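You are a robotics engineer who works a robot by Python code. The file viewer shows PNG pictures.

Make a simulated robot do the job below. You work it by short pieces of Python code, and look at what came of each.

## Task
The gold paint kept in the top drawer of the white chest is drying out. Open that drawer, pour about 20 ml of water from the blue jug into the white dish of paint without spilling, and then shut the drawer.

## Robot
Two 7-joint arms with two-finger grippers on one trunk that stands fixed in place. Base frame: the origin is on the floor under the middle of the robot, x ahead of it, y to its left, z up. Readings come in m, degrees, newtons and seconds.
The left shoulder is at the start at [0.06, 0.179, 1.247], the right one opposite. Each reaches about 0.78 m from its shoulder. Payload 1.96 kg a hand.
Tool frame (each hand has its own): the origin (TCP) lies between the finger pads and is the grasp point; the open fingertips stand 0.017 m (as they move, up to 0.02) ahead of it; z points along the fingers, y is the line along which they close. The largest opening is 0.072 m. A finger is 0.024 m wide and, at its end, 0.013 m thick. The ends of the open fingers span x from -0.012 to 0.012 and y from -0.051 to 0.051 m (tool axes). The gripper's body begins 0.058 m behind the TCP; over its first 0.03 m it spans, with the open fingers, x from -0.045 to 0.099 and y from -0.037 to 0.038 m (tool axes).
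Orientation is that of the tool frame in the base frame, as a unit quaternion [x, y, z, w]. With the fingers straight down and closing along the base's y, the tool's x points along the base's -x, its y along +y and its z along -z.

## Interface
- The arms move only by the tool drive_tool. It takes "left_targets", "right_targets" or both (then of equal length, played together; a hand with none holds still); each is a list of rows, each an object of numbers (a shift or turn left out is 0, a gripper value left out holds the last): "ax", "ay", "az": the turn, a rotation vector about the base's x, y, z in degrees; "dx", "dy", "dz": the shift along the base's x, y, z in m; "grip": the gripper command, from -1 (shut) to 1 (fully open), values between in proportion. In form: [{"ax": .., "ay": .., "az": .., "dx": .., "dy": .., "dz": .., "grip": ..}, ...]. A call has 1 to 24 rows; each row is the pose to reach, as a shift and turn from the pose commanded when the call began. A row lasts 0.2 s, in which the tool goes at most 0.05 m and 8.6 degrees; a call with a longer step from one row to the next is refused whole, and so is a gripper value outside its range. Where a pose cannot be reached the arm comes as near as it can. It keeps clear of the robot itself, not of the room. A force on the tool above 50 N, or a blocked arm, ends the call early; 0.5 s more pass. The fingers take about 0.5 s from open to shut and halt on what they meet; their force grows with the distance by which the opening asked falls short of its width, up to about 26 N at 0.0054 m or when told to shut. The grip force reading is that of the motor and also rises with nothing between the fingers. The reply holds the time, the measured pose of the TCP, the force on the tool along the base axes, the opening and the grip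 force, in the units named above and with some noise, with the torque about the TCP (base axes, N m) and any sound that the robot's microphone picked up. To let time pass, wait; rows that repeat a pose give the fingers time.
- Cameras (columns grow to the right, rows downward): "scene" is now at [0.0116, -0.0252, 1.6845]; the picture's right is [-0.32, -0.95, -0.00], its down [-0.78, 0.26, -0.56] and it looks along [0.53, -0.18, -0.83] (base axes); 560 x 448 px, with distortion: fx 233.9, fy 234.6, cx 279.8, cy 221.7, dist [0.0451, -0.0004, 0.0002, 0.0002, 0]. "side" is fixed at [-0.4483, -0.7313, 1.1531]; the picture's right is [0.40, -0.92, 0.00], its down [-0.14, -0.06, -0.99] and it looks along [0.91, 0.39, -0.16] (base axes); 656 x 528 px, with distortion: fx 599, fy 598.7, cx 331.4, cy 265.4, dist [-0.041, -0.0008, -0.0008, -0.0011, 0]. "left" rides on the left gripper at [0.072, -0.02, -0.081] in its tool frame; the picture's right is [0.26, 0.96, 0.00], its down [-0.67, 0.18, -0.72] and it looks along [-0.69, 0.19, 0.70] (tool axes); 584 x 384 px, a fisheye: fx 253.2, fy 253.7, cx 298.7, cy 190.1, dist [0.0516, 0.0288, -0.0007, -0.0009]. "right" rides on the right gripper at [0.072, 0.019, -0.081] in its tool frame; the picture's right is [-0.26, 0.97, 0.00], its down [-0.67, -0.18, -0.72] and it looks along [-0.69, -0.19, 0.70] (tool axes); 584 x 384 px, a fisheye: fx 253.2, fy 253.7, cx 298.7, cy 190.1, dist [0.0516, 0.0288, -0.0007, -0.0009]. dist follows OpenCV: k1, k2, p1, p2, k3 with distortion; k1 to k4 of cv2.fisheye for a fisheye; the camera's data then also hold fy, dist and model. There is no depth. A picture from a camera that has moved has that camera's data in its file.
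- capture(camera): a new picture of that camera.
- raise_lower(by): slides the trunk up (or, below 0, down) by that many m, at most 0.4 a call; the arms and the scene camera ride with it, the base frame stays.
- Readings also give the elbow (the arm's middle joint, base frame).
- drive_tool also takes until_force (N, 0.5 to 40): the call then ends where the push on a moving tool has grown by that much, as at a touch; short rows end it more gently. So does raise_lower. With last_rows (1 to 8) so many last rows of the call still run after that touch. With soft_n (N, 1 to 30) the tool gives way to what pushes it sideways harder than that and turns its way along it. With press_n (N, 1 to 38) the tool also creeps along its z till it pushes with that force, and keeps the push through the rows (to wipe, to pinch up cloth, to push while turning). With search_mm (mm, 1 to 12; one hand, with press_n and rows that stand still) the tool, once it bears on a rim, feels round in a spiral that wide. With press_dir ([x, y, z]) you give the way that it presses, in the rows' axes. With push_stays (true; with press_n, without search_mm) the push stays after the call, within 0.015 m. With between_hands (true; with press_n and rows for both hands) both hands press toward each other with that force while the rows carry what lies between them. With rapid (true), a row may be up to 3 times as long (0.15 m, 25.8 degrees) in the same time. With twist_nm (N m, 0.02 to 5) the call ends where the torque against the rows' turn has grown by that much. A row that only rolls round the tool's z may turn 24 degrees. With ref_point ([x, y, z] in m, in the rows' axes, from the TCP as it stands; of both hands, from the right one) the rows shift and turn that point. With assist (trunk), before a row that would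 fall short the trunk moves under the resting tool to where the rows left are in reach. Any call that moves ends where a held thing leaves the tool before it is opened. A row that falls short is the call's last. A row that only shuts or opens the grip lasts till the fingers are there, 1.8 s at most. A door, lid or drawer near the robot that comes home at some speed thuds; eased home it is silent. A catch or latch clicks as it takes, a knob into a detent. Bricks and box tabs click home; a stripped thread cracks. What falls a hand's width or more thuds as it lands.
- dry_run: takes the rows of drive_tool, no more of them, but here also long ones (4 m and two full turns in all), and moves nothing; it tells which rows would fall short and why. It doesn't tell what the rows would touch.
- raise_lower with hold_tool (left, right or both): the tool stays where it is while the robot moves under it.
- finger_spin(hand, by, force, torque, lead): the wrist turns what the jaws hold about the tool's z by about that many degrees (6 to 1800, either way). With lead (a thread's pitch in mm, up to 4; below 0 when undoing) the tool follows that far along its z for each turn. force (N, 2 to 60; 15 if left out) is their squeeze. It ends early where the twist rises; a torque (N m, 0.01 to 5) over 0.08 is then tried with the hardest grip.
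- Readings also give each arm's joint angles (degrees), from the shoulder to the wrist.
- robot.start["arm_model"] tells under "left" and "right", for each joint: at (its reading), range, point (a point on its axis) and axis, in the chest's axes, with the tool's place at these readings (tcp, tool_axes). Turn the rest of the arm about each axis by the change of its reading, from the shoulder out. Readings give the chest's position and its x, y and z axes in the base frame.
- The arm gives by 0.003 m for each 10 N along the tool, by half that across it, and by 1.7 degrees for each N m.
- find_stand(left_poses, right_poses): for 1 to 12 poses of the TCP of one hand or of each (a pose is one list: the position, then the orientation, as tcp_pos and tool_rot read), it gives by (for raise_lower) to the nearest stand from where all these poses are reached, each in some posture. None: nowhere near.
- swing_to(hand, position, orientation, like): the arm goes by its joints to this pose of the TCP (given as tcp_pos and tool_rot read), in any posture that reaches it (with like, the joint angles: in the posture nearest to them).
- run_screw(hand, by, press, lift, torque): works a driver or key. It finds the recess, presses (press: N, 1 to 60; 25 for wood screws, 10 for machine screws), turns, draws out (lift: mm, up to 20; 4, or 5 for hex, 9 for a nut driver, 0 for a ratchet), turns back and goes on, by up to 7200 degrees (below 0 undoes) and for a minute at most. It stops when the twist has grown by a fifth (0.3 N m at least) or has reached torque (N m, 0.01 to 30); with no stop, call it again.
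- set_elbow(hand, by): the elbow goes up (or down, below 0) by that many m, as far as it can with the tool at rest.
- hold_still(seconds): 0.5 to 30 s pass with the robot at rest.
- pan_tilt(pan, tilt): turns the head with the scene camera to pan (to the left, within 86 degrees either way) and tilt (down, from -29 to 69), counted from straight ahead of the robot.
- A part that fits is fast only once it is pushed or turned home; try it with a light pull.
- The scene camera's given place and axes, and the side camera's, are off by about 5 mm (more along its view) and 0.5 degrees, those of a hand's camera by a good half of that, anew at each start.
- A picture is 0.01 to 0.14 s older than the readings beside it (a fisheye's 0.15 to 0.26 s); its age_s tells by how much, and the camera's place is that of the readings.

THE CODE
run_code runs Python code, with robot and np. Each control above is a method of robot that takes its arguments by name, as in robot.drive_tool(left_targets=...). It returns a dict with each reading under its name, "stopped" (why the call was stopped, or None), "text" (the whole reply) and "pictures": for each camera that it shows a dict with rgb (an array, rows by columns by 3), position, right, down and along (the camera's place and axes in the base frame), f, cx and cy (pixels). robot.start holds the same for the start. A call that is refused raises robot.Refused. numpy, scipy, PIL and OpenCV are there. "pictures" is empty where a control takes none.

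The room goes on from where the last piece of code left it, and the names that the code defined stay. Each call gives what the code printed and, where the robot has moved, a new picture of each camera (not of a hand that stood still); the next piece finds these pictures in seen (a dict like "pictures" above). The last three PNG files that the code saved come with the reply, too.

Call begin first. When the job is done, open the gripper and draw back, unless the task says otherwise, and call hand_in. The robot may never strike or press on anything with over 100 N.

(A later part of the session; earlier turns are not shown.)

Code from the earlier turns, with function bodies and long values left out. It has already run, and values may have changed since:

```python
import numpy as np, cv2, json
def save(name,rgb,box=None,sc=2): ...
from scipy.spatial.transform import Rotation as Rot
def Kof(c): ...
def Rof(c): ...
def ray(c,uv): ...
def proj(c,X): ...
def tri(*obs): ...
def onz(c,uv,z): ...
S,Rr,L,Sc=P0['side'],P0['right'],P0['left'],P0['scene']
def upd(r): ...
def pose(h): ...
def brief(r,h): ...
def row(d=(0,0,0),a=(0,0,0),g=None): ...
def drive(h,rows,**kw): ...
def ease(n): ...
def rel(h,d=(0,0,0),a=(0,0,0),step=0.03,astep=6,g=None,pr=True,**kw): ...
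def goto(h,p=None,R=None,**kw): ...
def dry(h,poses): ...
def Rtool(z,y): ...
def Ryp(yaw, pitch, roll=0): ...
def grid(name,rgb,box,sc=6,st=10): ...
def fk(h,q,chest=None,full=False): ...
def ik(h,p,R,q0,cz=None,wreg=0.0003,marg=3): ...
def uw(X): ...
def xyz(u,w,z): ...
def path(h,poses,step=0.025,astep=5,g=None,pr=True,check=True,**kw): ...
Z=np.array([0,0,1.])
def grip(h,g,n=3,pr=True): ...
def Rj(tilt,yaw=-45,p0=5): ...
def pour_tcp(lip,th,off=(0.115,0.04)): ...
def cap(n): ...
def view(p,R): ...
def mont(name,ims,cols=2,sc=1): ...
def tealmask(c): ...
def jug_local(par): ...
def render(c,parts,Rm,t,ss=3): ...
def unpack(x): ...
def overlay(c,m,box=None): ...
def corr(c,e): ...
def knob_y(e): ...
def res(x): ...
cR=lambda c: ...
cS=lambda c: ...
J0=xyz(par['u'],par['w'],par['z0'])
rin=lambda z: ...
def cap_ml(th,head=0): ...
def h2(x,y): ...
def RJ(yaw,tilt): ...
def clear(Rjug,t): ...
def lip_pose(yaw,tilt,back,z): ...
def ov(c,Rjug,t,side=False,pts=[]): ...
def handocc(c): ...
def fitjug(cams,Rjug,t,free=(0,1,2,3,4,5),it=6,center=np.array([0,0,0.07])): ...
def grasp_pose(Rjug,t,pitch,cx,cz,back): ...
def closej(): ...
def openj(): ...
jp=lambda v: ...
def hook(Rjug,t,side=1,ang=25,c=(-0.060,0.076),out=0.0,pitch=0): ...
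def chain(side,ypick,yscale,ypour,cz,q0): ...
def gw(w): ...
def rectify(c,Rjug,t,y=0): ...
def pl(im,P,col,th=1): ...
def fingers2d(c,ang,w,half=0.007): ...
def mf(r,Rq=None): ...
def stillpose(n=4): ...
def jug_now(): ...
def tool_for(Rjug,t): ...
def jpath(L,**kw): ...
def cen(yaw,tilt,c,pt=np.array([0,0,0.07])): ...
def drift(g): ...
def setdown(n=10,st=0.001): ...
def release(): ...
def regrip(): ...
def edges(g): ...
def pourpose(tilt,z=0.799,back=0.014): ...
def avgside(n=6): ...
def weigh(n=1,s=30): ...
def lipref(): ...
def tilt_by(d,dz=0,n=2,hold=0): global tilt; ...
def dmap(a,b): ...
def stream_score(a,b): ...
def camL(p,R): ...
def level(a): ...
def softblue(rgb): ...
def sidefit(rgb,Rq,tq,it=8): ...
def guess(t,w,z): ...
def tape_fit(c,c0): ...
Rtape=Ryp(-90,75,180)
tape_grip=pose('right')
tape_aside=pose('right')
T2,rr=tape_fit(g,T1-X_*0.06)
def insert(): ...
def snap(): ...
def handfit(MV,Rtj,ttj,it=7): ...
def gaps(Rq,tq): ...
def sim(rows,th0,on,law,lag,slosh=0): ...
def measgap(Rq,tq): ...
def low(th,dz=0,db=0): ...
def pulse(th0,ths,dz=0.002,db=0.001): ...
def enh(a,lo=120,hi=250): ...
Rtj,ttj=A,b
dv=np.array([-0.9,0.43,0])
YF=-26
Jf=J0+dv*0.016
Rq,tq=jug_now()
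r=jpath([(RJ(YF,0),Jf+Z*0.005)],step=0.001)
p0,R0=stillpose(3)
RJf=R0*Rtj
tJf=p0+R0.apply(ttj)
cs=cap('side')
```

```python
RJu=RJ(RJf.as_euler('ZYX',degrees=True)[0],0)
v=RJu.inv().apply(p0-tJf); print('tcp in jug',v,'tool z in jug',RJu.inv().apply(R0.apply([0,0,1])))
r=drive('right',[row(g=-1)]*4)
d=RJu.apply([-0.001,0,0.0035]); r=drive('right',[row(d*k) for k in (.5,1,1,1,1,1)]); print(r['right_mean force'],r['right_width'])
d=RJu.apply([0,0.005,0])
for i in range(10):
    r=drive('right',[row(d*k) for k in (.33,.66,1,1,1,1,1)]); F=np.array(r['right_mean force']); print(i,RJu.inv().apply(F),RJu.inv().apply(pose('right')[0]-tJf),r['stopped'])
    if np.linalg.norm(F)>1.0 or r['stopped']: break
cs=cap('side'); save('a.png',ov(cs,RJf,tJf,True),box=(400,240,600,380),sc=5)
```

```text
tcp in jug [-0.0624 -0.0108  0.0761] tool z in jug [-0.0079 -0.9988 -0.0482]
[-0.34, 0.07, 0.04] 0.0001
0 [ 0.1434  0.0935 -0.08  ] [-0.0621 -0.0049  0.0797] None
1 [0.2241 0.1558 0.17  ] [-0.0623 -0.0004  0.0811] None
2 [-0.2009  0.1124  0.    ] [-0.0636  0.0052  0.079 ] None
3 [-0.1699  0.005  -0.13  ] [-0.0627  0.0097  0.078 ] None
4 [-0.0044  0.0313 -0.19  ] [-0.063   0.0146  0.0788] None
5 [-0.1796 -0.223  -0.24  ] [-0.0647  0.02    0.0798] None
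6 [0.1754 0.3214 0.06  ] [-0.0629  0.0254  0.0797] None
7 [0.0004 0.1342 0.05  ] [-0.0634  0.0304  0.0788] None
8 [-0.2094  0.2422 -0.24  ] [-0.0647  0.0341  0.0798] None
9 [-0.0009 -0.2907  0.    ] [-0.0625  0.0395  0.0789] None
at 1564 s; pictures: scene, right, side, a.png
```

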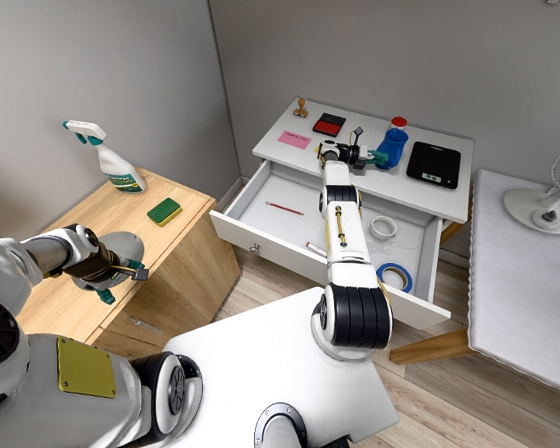

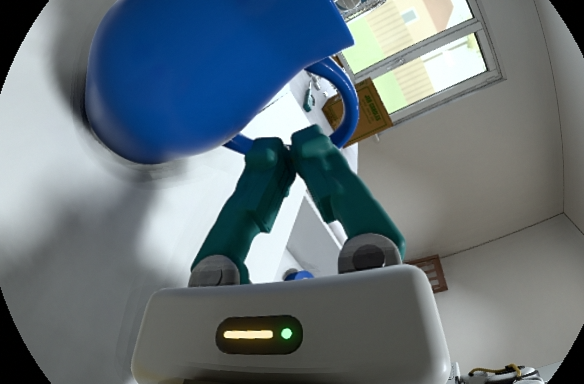

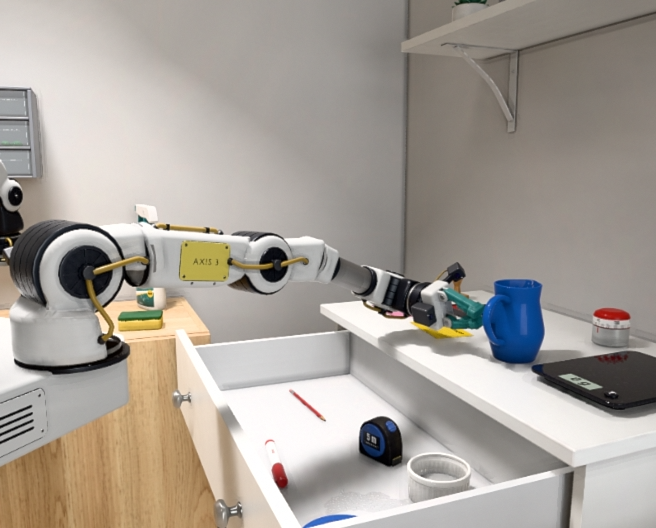

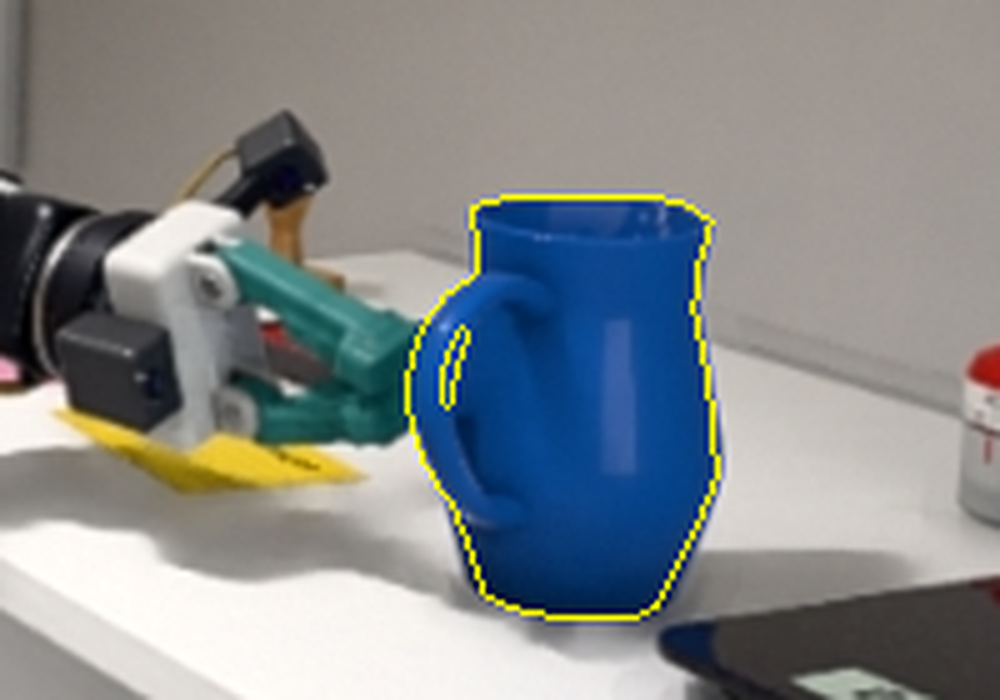

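```python
p,R=pose('right')
r=path('right',[(p+RJu.apply([-0.03,0.012,0.01]),R),(p+RJu.apply([-0.13,0.0,0.08]),R)],step=0.012)
r=upd(robot.raise_lower(by=0.06)); print(r['chest position'])
cs=cap('side')
mont('a.png',[S['rgb'][240:430,380:656],cs['rgb'][240:430,380:656]],cols=1,sc=3.5)
print('tape_aside',tape_aside[0] if isinstance(tape_aside,tuple) else tape_aside,'tape_grip',tape_grip, Rtape.as_quat(), uw(T2))
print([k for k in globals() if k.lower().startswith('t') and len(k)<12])
```

```text
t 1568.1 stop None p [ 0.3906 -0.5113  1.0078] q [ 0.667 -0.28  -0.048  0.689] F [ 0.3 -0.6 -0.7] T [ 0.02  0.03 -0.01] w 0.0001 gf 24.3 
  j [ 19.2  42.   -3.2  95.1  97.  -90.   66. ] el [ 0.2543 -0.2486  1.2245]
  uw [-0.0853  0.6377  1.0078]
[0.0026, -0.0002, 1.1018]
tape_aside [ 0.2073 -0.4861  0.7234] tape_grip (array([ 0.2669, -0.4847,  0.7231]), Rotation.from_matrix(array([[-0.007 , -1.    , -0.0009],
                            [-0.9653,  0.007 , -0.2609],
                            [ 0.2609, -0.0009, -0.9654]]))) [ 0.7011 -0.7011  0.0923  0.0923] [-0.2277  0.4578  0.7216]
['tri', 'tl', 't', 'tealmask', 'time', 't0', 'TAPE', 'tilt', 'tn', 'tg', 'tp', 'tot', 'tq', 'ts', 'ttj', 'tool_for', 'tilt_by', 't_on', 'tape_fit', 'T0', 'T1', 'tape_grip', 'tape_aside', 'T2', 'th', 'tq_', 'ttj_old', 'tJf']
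at 1569 s; pictures: scene, right, left, side, a.png
```

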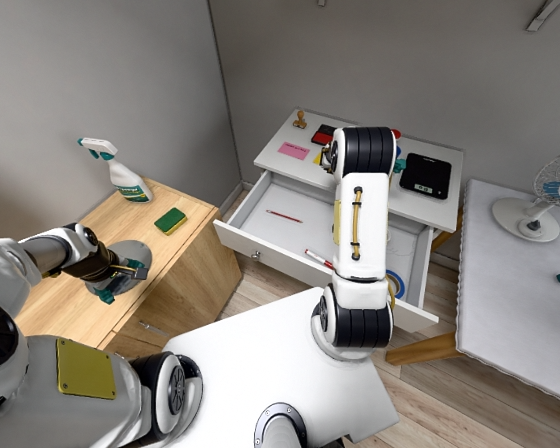

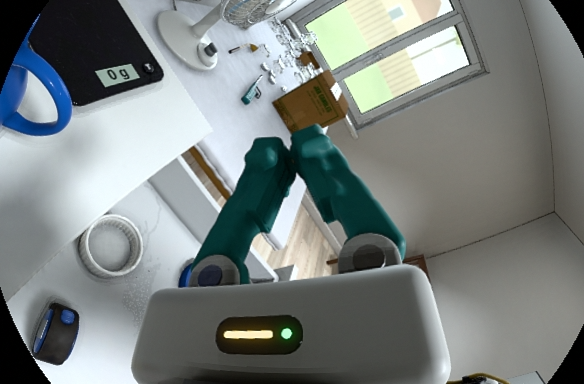

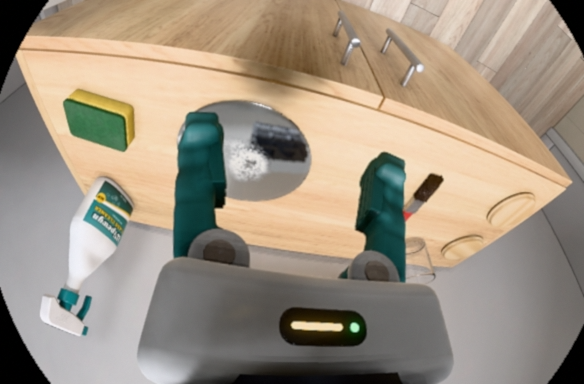

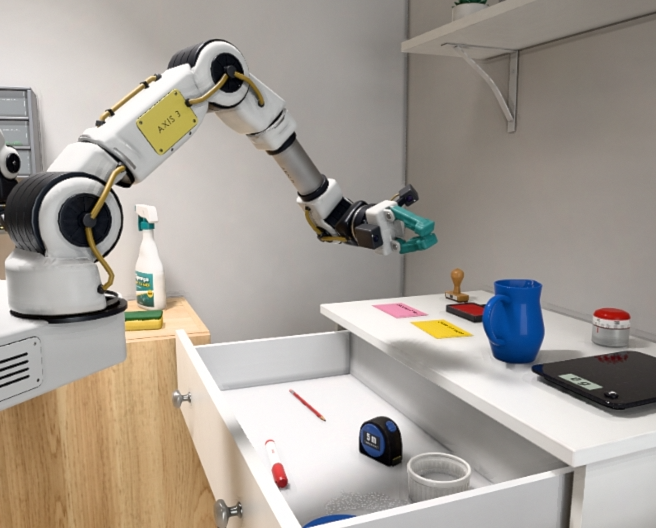

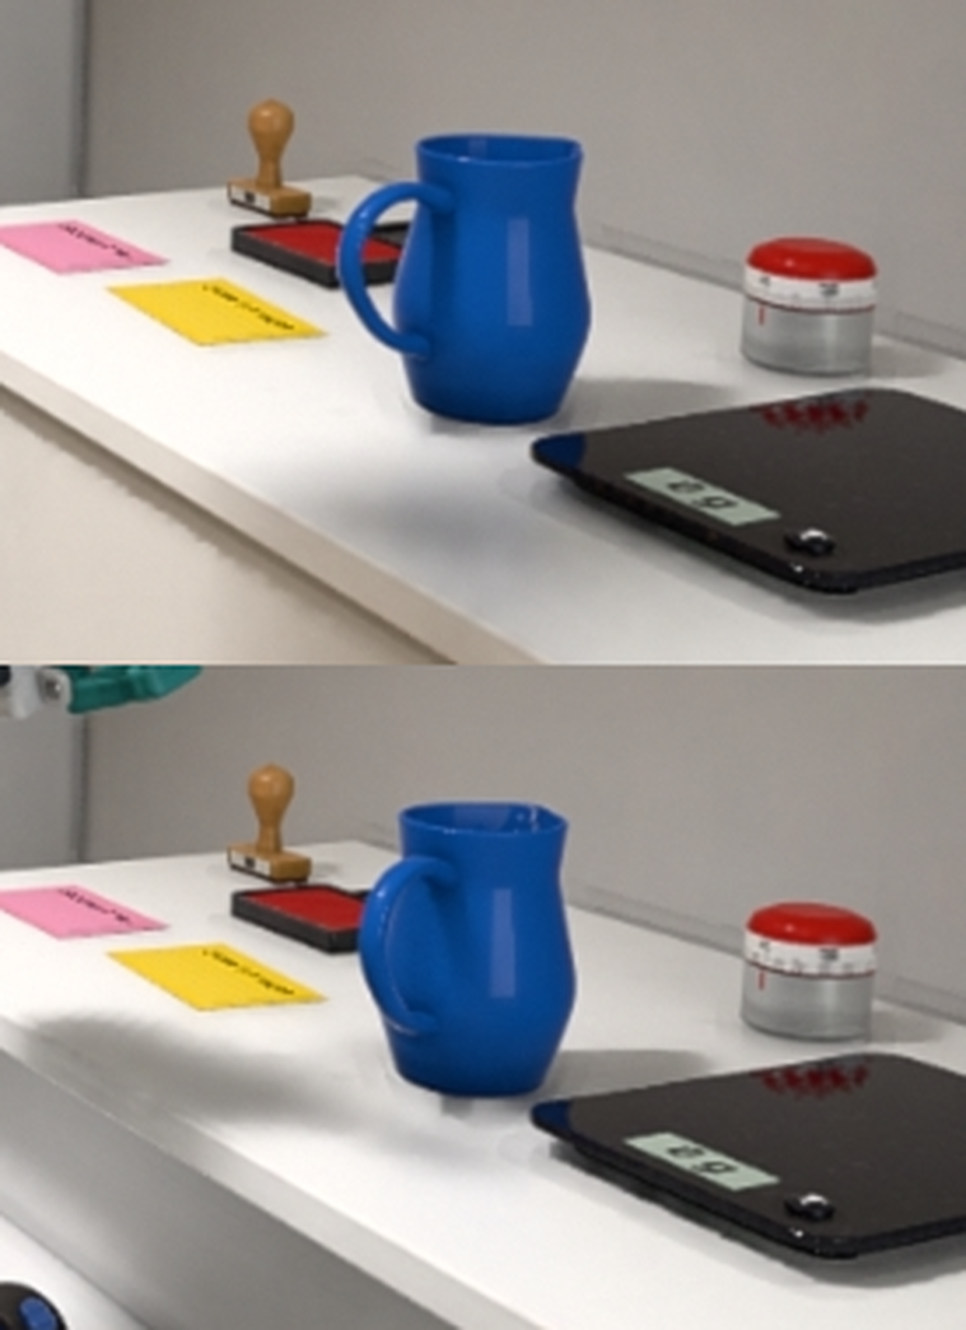

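```python
p,R=pose('right')
pv=xyz(-0.11,0.53,0.93)
print(np.degrees((Rtape*R.inv()).magnitude()))
r=path('right',[(xyz(-0.10,0.56,1.02),R),(xyz(-0.11,0.53,0.98),Rtape)],step=0.02,astep=5,g=gw(0.06))
if r is not None:
    r=path('right',[(xyz(-0.12,0.51,0.83),Rtape)],step=0.012)
    robot.hold_still(seconds=0.5); gS=cap('right'); save('a.png',gS['rgb'],sc=2.5)
```

```text
87.46466864488043
t 1574.8 stop None p [ 0.296  -0.454   0.9815] q [-0.7    0.702 -0.093 -0.093] F [ 0.4  0.4 -0.2] T [ 0.02 -0.03 -0.02] w 0.06 gf 0.1 
  j [ 49.   10.3   5.4 125.1 159.6 -35.8  62.2] el [ 0.1161 -0.2374  1.3621]
  uw [-0.1117  0.5303  0.9815]
t 1577.8 stop None p [ 0.2759 -0.4446  0.8297] q [-0.7    0.702 -0.092 -0.092] F [-0.2  0.3 -0.2] T [-0.02  0.    0.  ] w 0.06 gf 0.1 
  j [ 36.   35.9  -9.3 128.2 136.5  -8.   89.8] el [ 0.2088 -0.2896  1.3019]
  uw [-0.1193  0.5095  0.8297]
at 1578 s; pictures: scene, right, side, a.png
```

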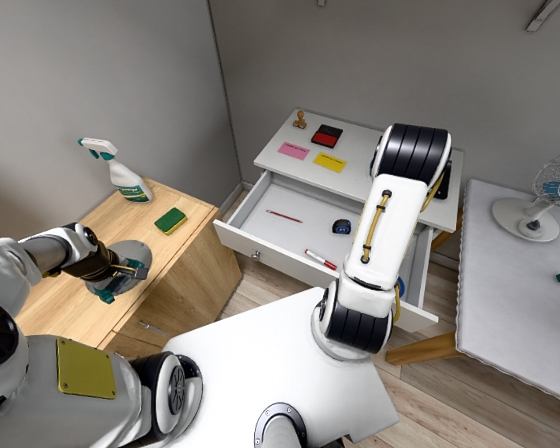

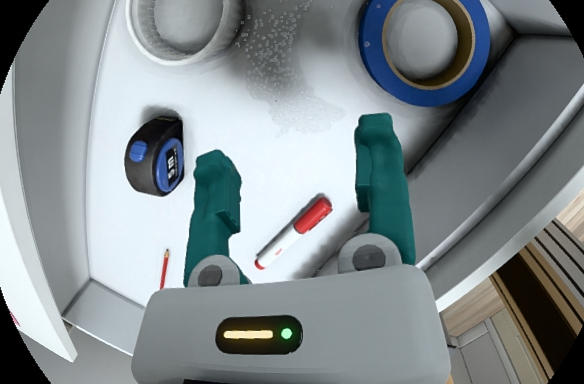

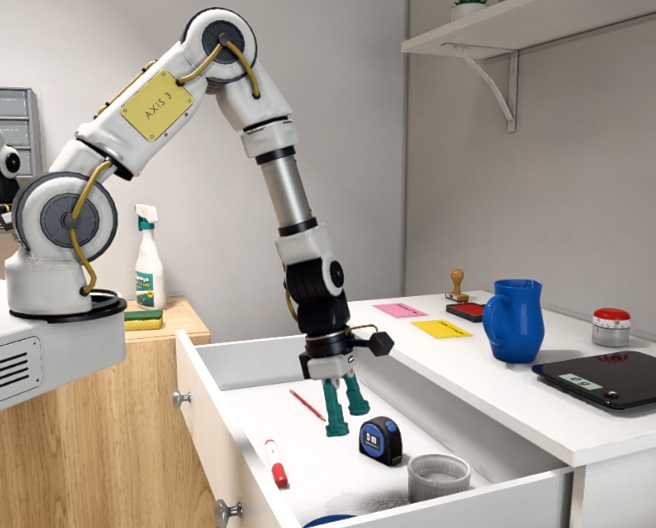

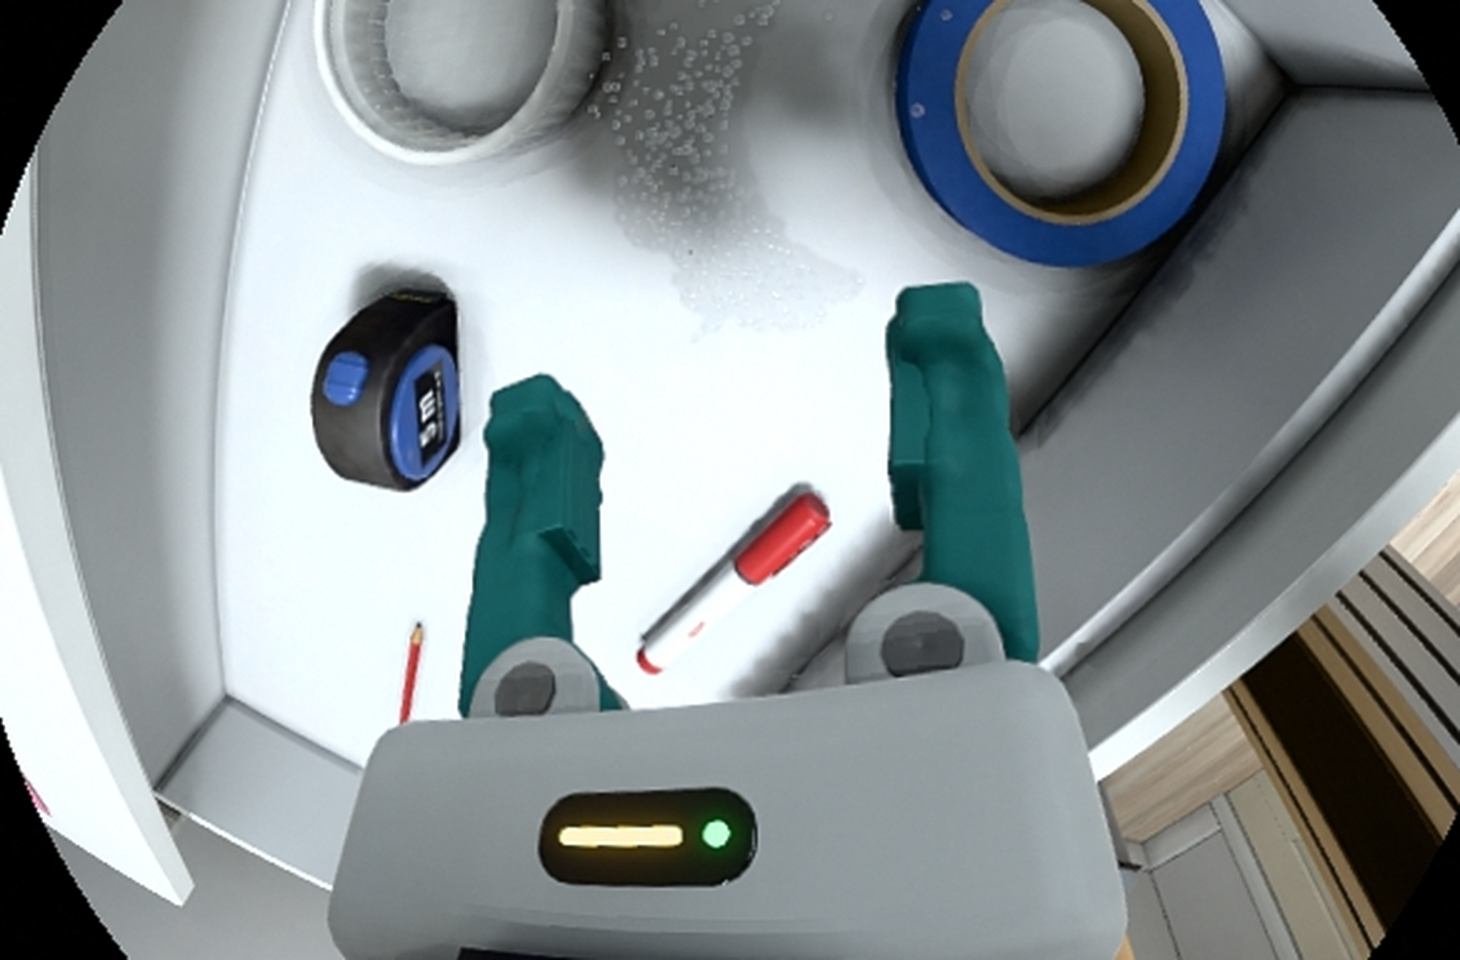

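```python
r=path('right',[(xyz(-0.17,0.55,0.82),Rtape)],step=0.012)
robot.hold_still(seconds=0.5); gS2=cap('right')
def topview(c,z,u0,u1,w0,w1,res=0.0003,cam=cR):
    cc=cam(c); us=np.arange(u1,u0,-res); ws=np.arange(w1,w0,-res); UU,WW=np.meshgrid(us,ws)
    P=np.c_[(UU+WW).ravel()/2**.5,(UU-WW).ravel()/2**.5,np.full(UU.size,z)]
    q=proj(cc,P).astype(np.float32); return cv2.remap(c['rgb'],q[:,0].reshape(UU.shape),q[:,1].reshape(UU.shape),cv2.INTER_CUBIC)
tv=topview(gS2,0.69,-0.30,0.0,0.40,0.70); save('a.png',tv,sc=1.2)
Lc2=cap('left'); Sc2=cap('scene'); Sd2=cap('side')
save('b.png',Lc2['rgb'],box=(20,40,220,240),sc=4)
for px in ((65,99),(76,88),(134,108),(133,140),(126,151),(68,133)): print(px,onz(Lc2,px,0.82),onz(Lc2,px,0.79))
```

```text
t 1580.1 stop None p [ 0.2684 -0.5095  0.8188] q [-0.7    0.702 -0.092 -0.092] F [-0.2 -0.8  0.6] T [0.02 0.   0.01] w 0.06 gf 0.1 
  j [ 52.6  41.8  -0.9 117.3 136.1 -12.1  79.2] el [ 0.1849 -0.3418  1.2812]
  uw [-0.1705  0.5501  0.8188]
(65, 99) [0.616 0.144 0.82 ] [0.6572 0.1368 0.79  ]
(76, 88) [0.5835 0.1487 0.82  ] [0.6206 0.1421 0.79  ]
(134, 108) [0.5375 0.22   0.82  ] [0.5688 0.2223 0.79  ]
(133, 140) [0.5857 0.2501 0.82  ] [0.6231 0.2562 0.79  ]
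(126, 151) [0.6158 0.2554 0.82  ] [0.657  0.2622 0.79  ]
(68, 133) [0.6761 0.1732 0.82  ] [0.7248 0.1697 0.79  ]
at 1581 s; pictures: scene, right, side, a.png, b.png
```

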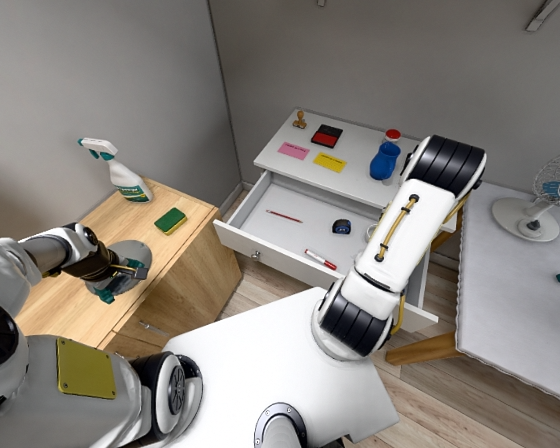

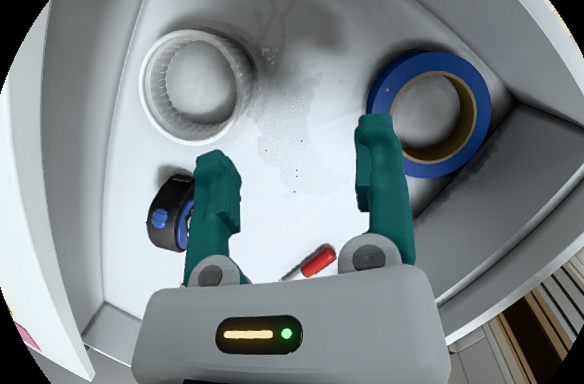

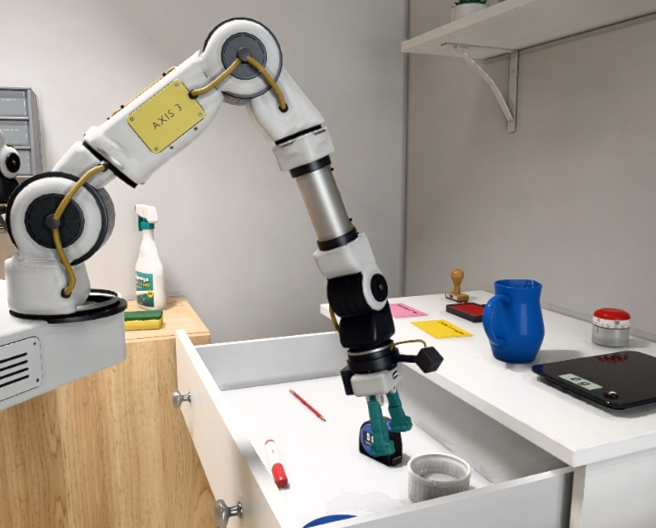

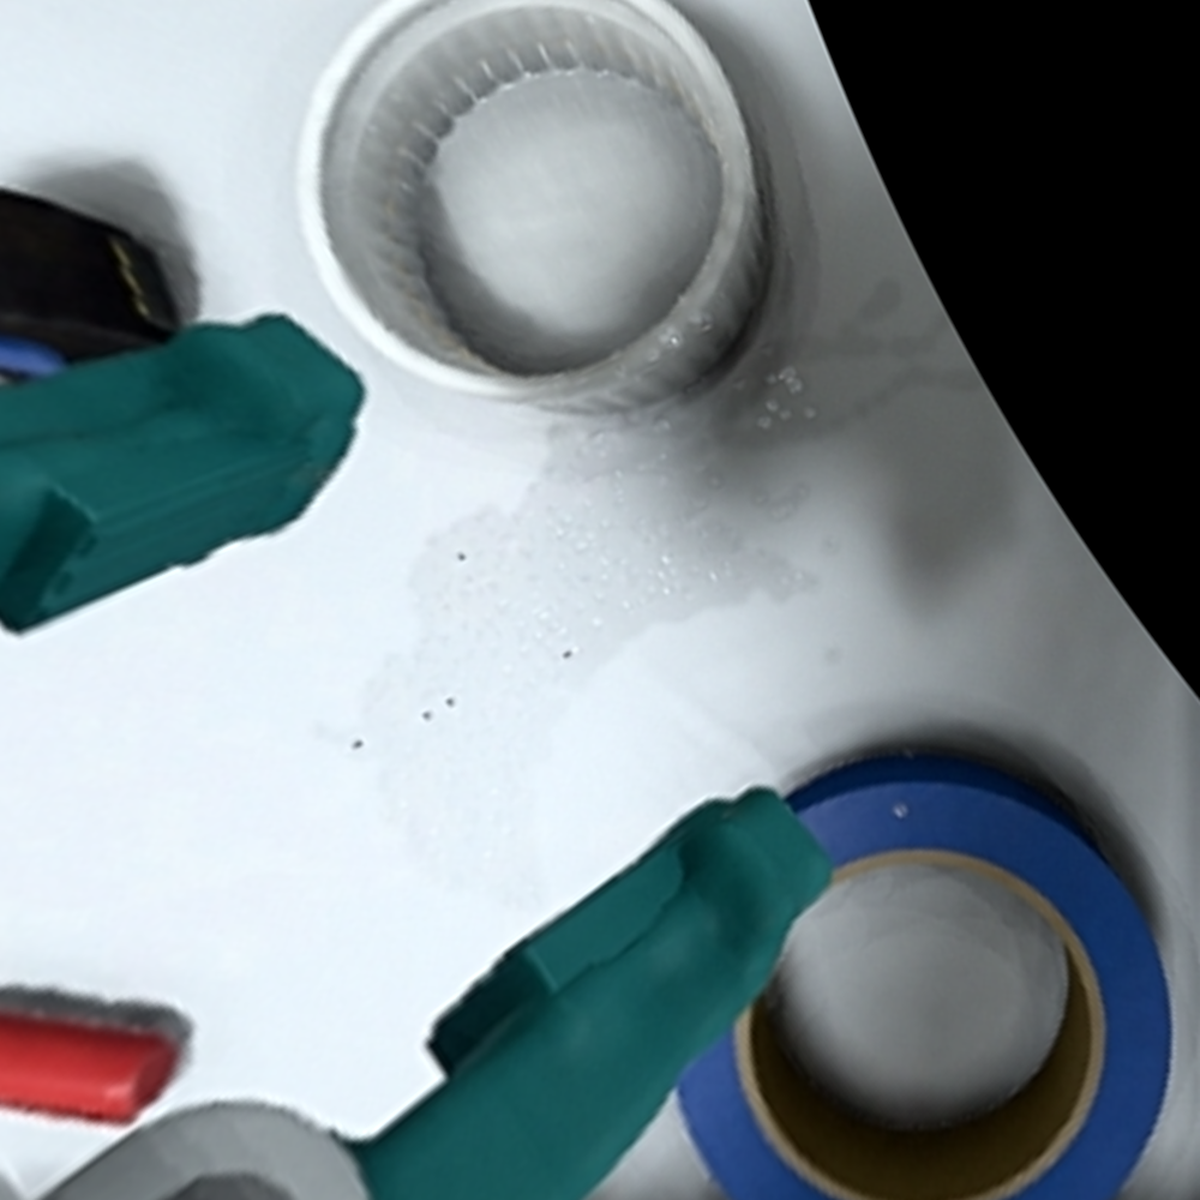

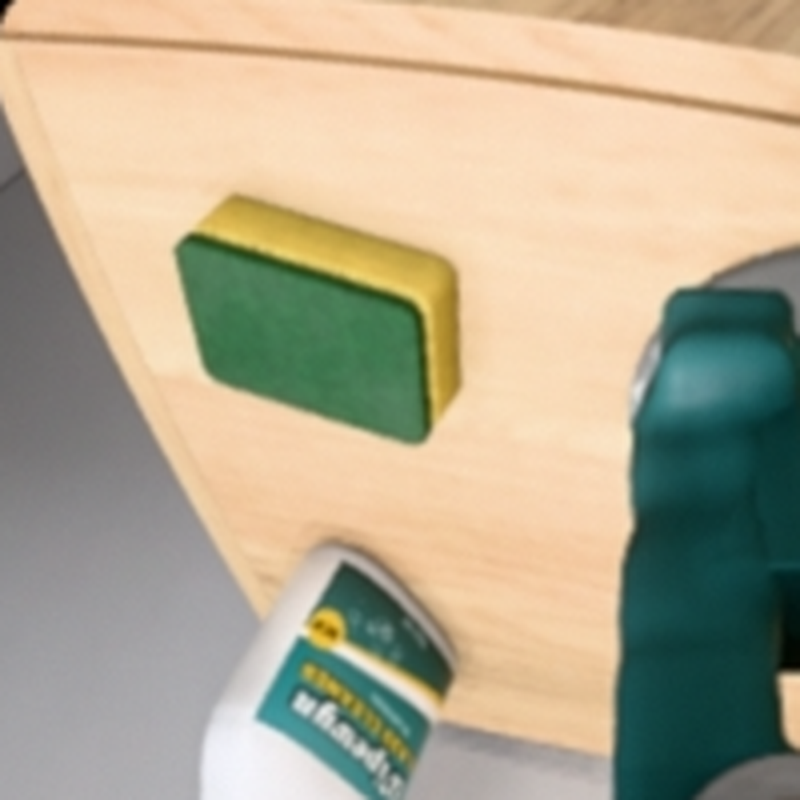

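```python
def greenq(c,box):
    a=c['rgb'].astype(int); m=((a[...,1]>a[...,0]+18)&(a[...,1]>a[...,2]+10)).astype(np.uint8); mm=np.zeros_like(m); mm[box[1]:box[3],box[0]:box[2]]=m[box[1]:box[3],box[0]:box[2]]
    n,lab,st,ce=cv2.connectedComponentsWithStats(mm); k=1+np.argmax(st[1:,4]); ys,xs=np.nonzero(lab==k); return np.c_[xs,ys].astype(float)
gl=greenq(Lc2,(50,80,140,160)); gs=greenq(Sc2,(145,200,195,245)); gd=greenq(S,(110,305,170,325))
for z in (0.80,0.81,0.82,0.83):
    for nm,c,g_ in (('left',Lc2,gl),('scene',Sc2,gs)):
        P=np.array([onz(c,p,z) for p in cv2.convexHull(g_.astype(np.float32))[:,0]])[:,:2]
        rc=cv2.minAreaRect((P*1000).astype(np.float32)); print(z,nm,np.round(rc[0],1),np.round(rc[1],1),round(rc[2],1))
mont('a.png',[Sc2['rgb'][170:270,100:230],S['rgb'][270:370,90:220]],cols=2,sc=6)
```

```text
0.8 left [643.2 198.1] [ 73.5 104.7] 34.9
0.8 scene [633.4 210.6] [64.9 94.3] 35.6
0.81 left [629.5 198.2] [ 70.6 100.7] 34.9
0.81 scene [625.  207.4] [64.  93.1] 35.6
0.82 left [615.8 198.4] [67.8 96.6] 34.9
0.82 scene [616.6 204.3] [63.1 91.8] 35.6
0.83 left [602.1 198.5] [65.  92.6] 34.9
0.83 scene [608.2 201.1] [62.2 90.5] 35.6
at 1581 s; pictures: a.png
```

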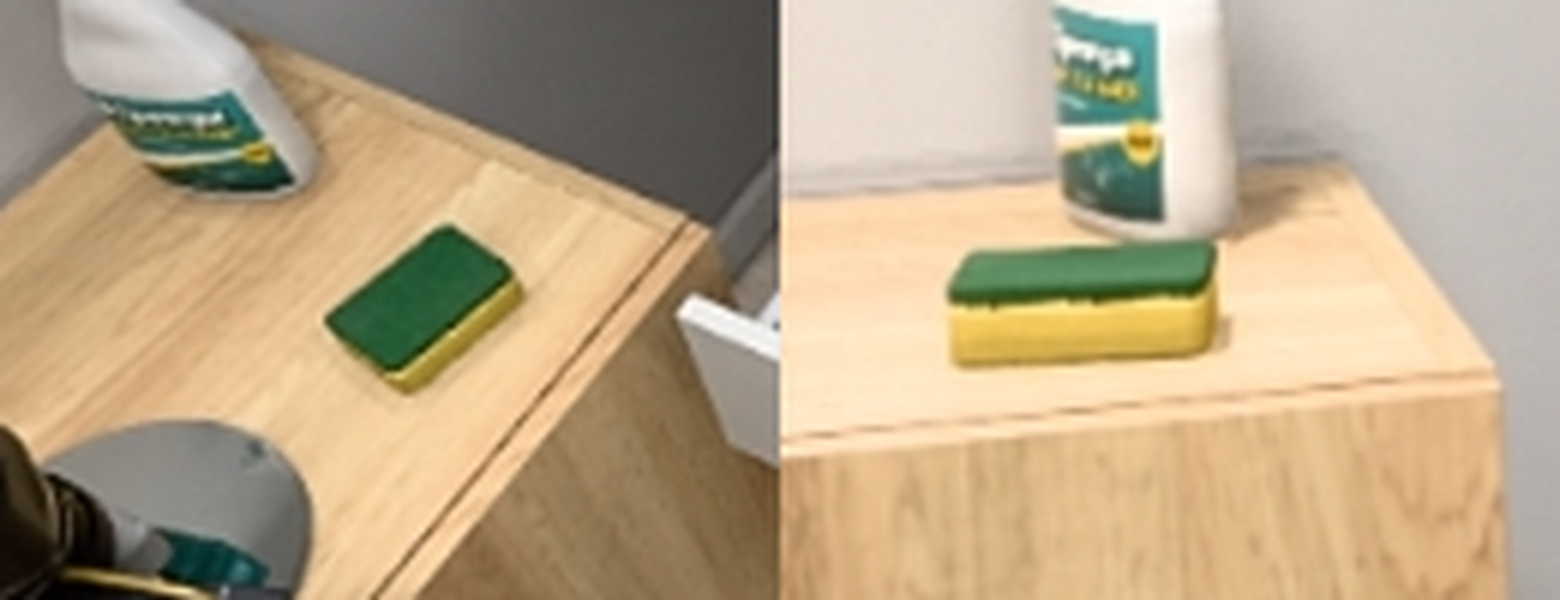

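```python
print('bottle base',uw(onz(Sc2,(136,194),0.79)),uw(onz(Sc2,(152,197),0.79)),uw(onz(Sc2,(125,200),0.79)))
X,e=tri((Sc2,(90,146)),(cS(Sd2),(147,210))); print('bottle head',uw(X),e)
X,e=tri((Sc2,(80,142)),(Lc2,(43,305))); print('nozzle?',uw(X),e)
print('mirror',[uw(onz(Lc2,p,0.795)) for p in ((178,140),(311,160),(245,100),(255,200))])
print('cab edge',[uw(onz(Sc2,p,0.79)) for p in ((218,208),(160,283),(110,346))])
SP0=np.array([0.613,0.200,0.805]); print(uw(SP0))
pl,Rl=pose('left'); print(Rl.as_matrix())
for nm,Rg in (('a',Ryp(-55,90,0)),('b',Ryp(-55,90,180)),('c',Ryp(-55,80,0)),('d',Ryp(-55,80,180))):
    R2=Rot.from_euler('z',90,degrees=True)*Rg
    print(nm,np.degrees((Rg*Rl.inv()).magnitude())); dry('left',[(SP0+Z*0.14,Rg),(SP0,Rg),(SP0+Z*0.03,Rg),(xyz(0.53,0.27,0.835),R2),(xyz(0.53,0.27,0.805),R2)])
for pit in (60,70,75):
    Rg=Ryp(35,pit,180)
    print(pit); dry('right',[(xyz(-0.1,0.52,0.98),Rtape),(xyz(0.15,0.42,0.98),Ryp(-25,pit,180)),(xyz(0.42,0.3,0.95),Rg),(xyz(0.51,0.27,0.88),Rg),(xyz(0.515,0.27,0.81),Rg)])
```

```text
bottle base [0.8116 0.34   0.79  ] [0.7427 0.3568 0.79  ] [0.8264 0.2969 0.79  ]
bottle head [0.8016 0.3238 1.0493] [0.0076 0.0076]
nozzle? [0.7645 0.3239 1.0597] [0.0398 0.0398]
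mirror [array([0.5998, 0.1792, 0.795 ]), array([ 0.5867, -0.0154,  0.795 ]), array([0.5132, 0.0896, 0.795 ]), array([0.7067, 0.05  , 0.795 ])]
cab edge [array([0.4692, 0.4298, 0.79  ]), array([0.4593, 0.0924, 0.79  ]), array([ 0.4551, -0.1024,  0.79  ])]
[0.5749 0.292  0.805 ]
[[-0.7033 -0.7078  0.066 ]
 [-0.7053  0.7064  0.0598]
 [-0.089  -0.0045 -0.996 ]]
a 100.16759295802964
left hand would fall short: row 1, 2, 3, 4 (row 1: joint 6 at its end (1 is at the shoulder); short by 0.07 m and 24.0 degrees; another posture of the arm reaches the last pose; with assist the robot looks for a place from which the rows are in reach)
b 80.06374254778387
left hand would fall short: row 1, 2, 3, 4, 5 (row 1: joint 6 at its end (1 is at the shoulder); short by 0.078 m and 21.0 degrees; another posture of the arm reaches the last pose; with assist the robot looks for a place from which the rows are in reach)
c 100.13759769526614
left hand would fall short: row 1 (row 1: joint 6 at its end (1 is at the shoulder); short by 0.021 m and 7.0 degrees; another posture of the arm reaches the last pose; with assist the robot looks for a place from which the rows are in reach)
d 81.08498697906197
left hand would fall short: row 1, 4, 5 (row 1: joint 6 at its end (1 is at the shoulder); short by 0.037 m and 10.0 degrees; another posture of the arm reaches the last pose; with assist the robot looks for a place from which the rows are in reach)
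60
every row is in reach
70
every row is in reach
75
every row is in reach
at 1581 s; pictures: scene, side
```

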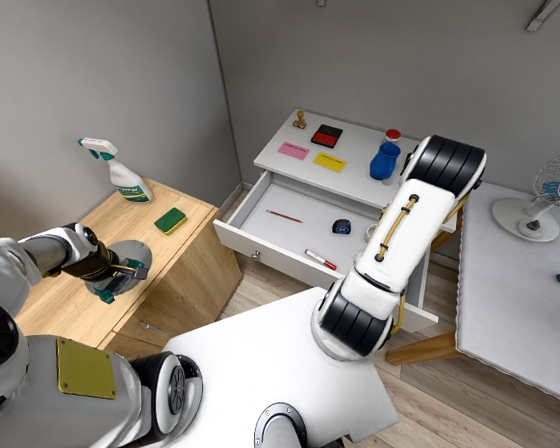

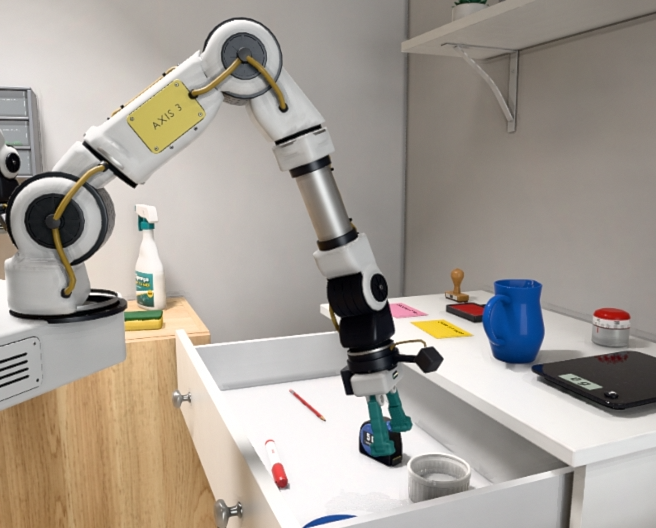

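```python
r=path('right',[(xyz(-0.12,0.52,0.96),Rtape)],step=0.02)
left_park=pose('left')
Rg=Ryp(-55,70,0); R2=Ryp(35,70,0)
dry('left',[(SP0+Z*0.13-Ryp(-55,0).apply([0,0,0.05]),Rg),(SP0+Z*0.06,Rg),(SP0+Z*0.01,Rg),(SP0+Z*0.04,Rg),(xyz(0.53,0.27,0.845),R2),(xyz(0.53,0.27,0.81),R2),(xyz(0.5,0.25,0.92),R2)])
r=path('left',[(SP0+Z*0.13-Ryp(-55,0).apply([0,0,0.05]),Rg)],step=0.02,astep=5)
robot.hold_still(seconds=0.5); L1=cap('left')
r=path('left',[(SP0+Z*0.07,Rg)],step=0.012,astep=5)
robot.hold_still(seconds=0.5); L2=cap('left')
mont('a.png',[L1['rgb'],L2['rgb']],cols=2,sc=1.4)
```

```text
t 1582.7 stop None p [ 0.2841 -0.4509  0.9598] q [ 0.703 -0.699  0.093  0.093] F [ 0.7 -0.9  0.8] T [-0.02 -0.02 -0.01] w 0.06 gf 0.0 
  j [ 60.5  11.9  16.2 128.6 153.2 -31.9  66.5] el [ 0.1113 -0.2501  1.3589]
  uw [-0.1179  0.5197  0.9598]
every row is in reach
t 1587.4 stop None p [0.5848 0.2421 0.934 ] q [ 0.454  0.873 -0.081  0.156] F [0.9 0.  0.1] T [ 0.01 -0.01  0.  ] w 0.0721 gf 0.0 
  j [ 16.5  47.4   4.5  77.   20.4  50.  -81.2] el [0.2749 0.2378 1.2588]
  uw [0.5847 0.2423 0.934 ]
t 1589.7 stop None p [0.6122 0.2006 0.8751] q [ 0.454  0.874 -0.079  0.152] F [ 0.8  0.2 -0.2] T [-0.01  0.    0.  ] w 0.0721 gf 0.2 
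  j [ 10.9  58.7   4.5  68.3  19.5  45.8 -76.6] el [0.3022 0.2215 1.2109]
  uw [0.5747 0.291  0.8751]
at 1590 s; pictures: scene, right, left, side, a.png
```

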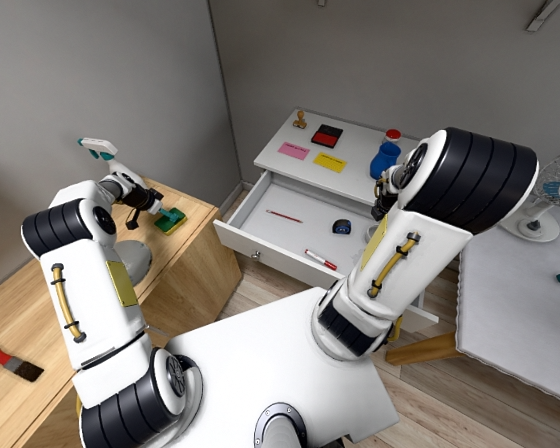

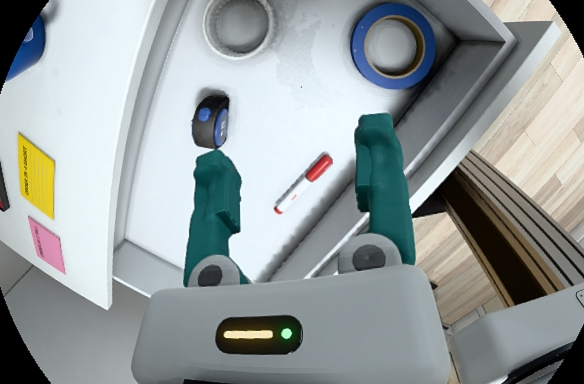

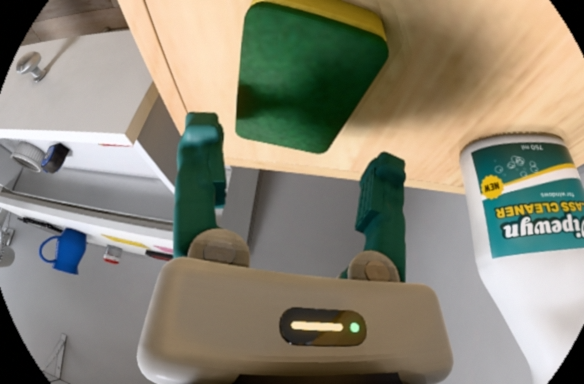

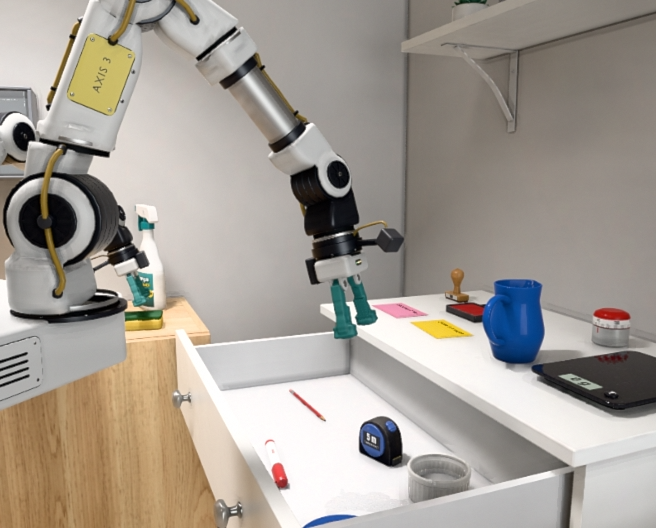

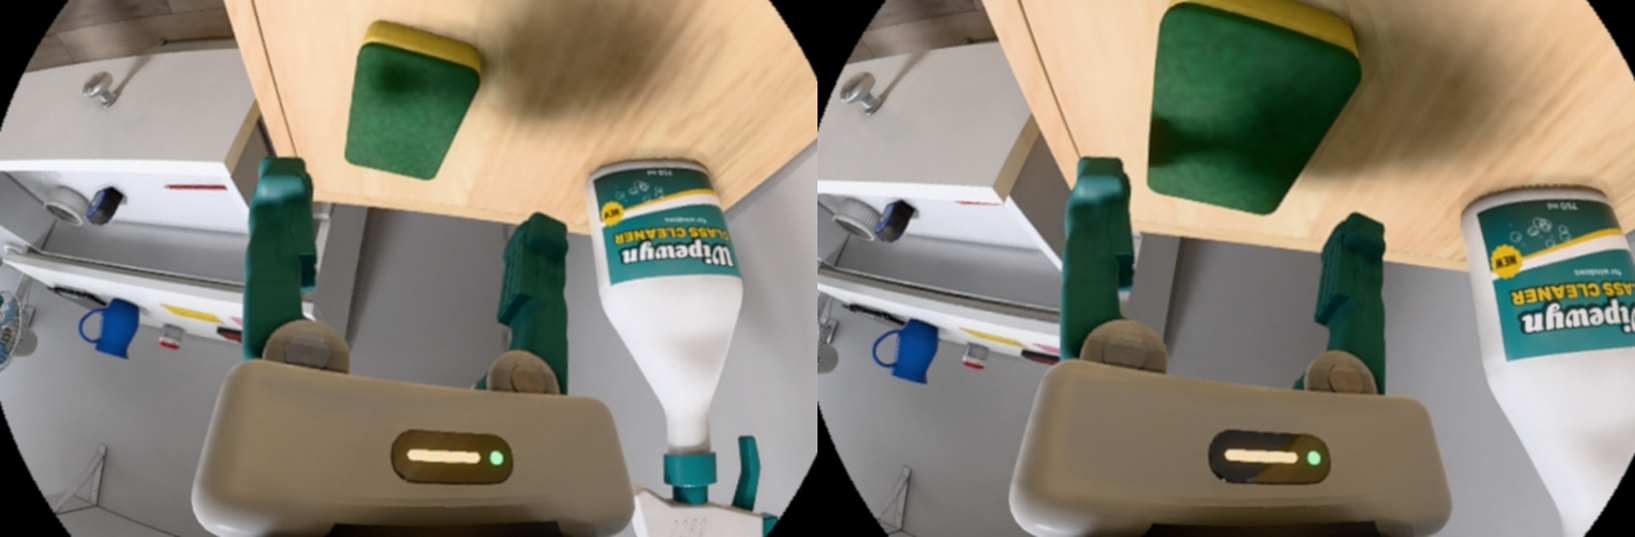

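```python
def greenpts(c,seed):
    a=c['rgb'].astype(float); m=((a[...,1]>a[...,0]*1.25+3)&(a[...,1]>a[...,2]*1.2+1)).astype(np.uint8)
    m=cv2.morphologyEx(m,cv2.MORPH_OPEN,np.ones((3,3)))
    n,lab=cv2.connectedComponents(m); k=lab[int(seed[1]),int(seed[0])]; ys,xs=np.nonzero(lab==k); return np.c_[xs,ys].astype(float)
def sprect(c,seed,z):
    g_=greenpts(c,seed); P=np.array([onz(c,p,z) for p in cv2.convexHull(g_.astype(np.float32))[:,0]])[:,:2]
    rc=cv2.minAreaRect((P*1000).astype(np.float32)); return np.round(rc[0],1),np.round(rc[1],1),round(rc[2],1)
for z in (0.815,0.82,0.825,0.83,0.835):
    print(z,sprect(L1,(295,85),z),sprect(L2,(300,90),z))
# bottom edge of the near end
print(tri((L1,(272,15)),(L1,(272,15.1)))[0] if False else '')
for z in (0.785,0.79,0.795,0.80): print(z,onz(L1,(305,22.5),z),onz(Lc2,(105,96),z))
```

```text
0.815 (array([616.6, 188.2]), array([ 67.5, 101.8]), 35.5) (array([616.5, 188.9]), array([ 71.3, 106.8]), 34.9)
0.82 (array([613.6, 191.8]), array([65.5, 98.8]), 35.5) (array([613.2, 192.4]), array([ 68.1, 102. ]), 34.9)
0.825 (array([610.6, 195.3]), array([63.5, 95.8]), 35.5) (array([609.8, 196. ]), array([64.9, 97.2]), 34.9)
0.83 (array([607.7, 198.8]), array([61.6, 92.8]), 35.5) (array([606.5, 199.5]), array([61.7, 92.4]), 34.9)
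0.835 (array([604.7, 202.3]), array([59.6, 89.9]), 35.5) (array([603.2, 203.1]), array([58.5, 87.6]), 34.9)

0.785 [0.5886 0.2279 0.785 ] [0.5967 0.1812 0.785 ]
0.79 [0.5868 0.2299 0.79  ] [0.591  0.1816 0.79  ]
0.795 [0.5849 0.2319 0.795 ] [0.5854 0.182  0.795 ]
0.8 [0.5831 0.2339 0.8   ] [0.5798 0.1823 0.8   ]
at 1590 s; pictures: none, as the robot has not moved
```

```python
SP0=np.array([0.6078,0.1980,0.826])
r=path('left',[(SP0+Z*0.035,Rg)],step=0.008,pr=False)
r=goto('left',SP0+Z*0.028,Rg,step=0.004,pr=False)
pt=np.mean([upd(robot.hold_still(seconds=0.5))['left_tcp_pos'] for i in range(3)],axis=0); print(pt)
d=SP0-pt
r=drive('left',[row([d[0],d[1],0])]*3)
r=drive('left',[row(Z*d[2]*k/10) for k in range(1,11)],until_force=2.5); brief(r,'left')
r=upd(robot.hold_still(seconds=1)); print(r['left_mean force'])
L3=cap('left'); save('a.png',L3['rgb'],sc=2)
```

```text
[0.6083 0.1977 0.8543]
t 1596.6 stop None p [0.6069 0.1981 0.8254] q [ 0.455  0.873 -0.079  0.155] F [-0.7  0.3  0.7] T [0.02 0.01 0.  ] w 0.0721 gf 0.0 
  j [ 11.8  64.6   6.   67.7  19.9  40.4 -79.1] el [0.3144 0.2267 1.1852]
[-0.23, 0.23, 0.59]
at 1598 s; pictures: scene, left, side, a.png
```

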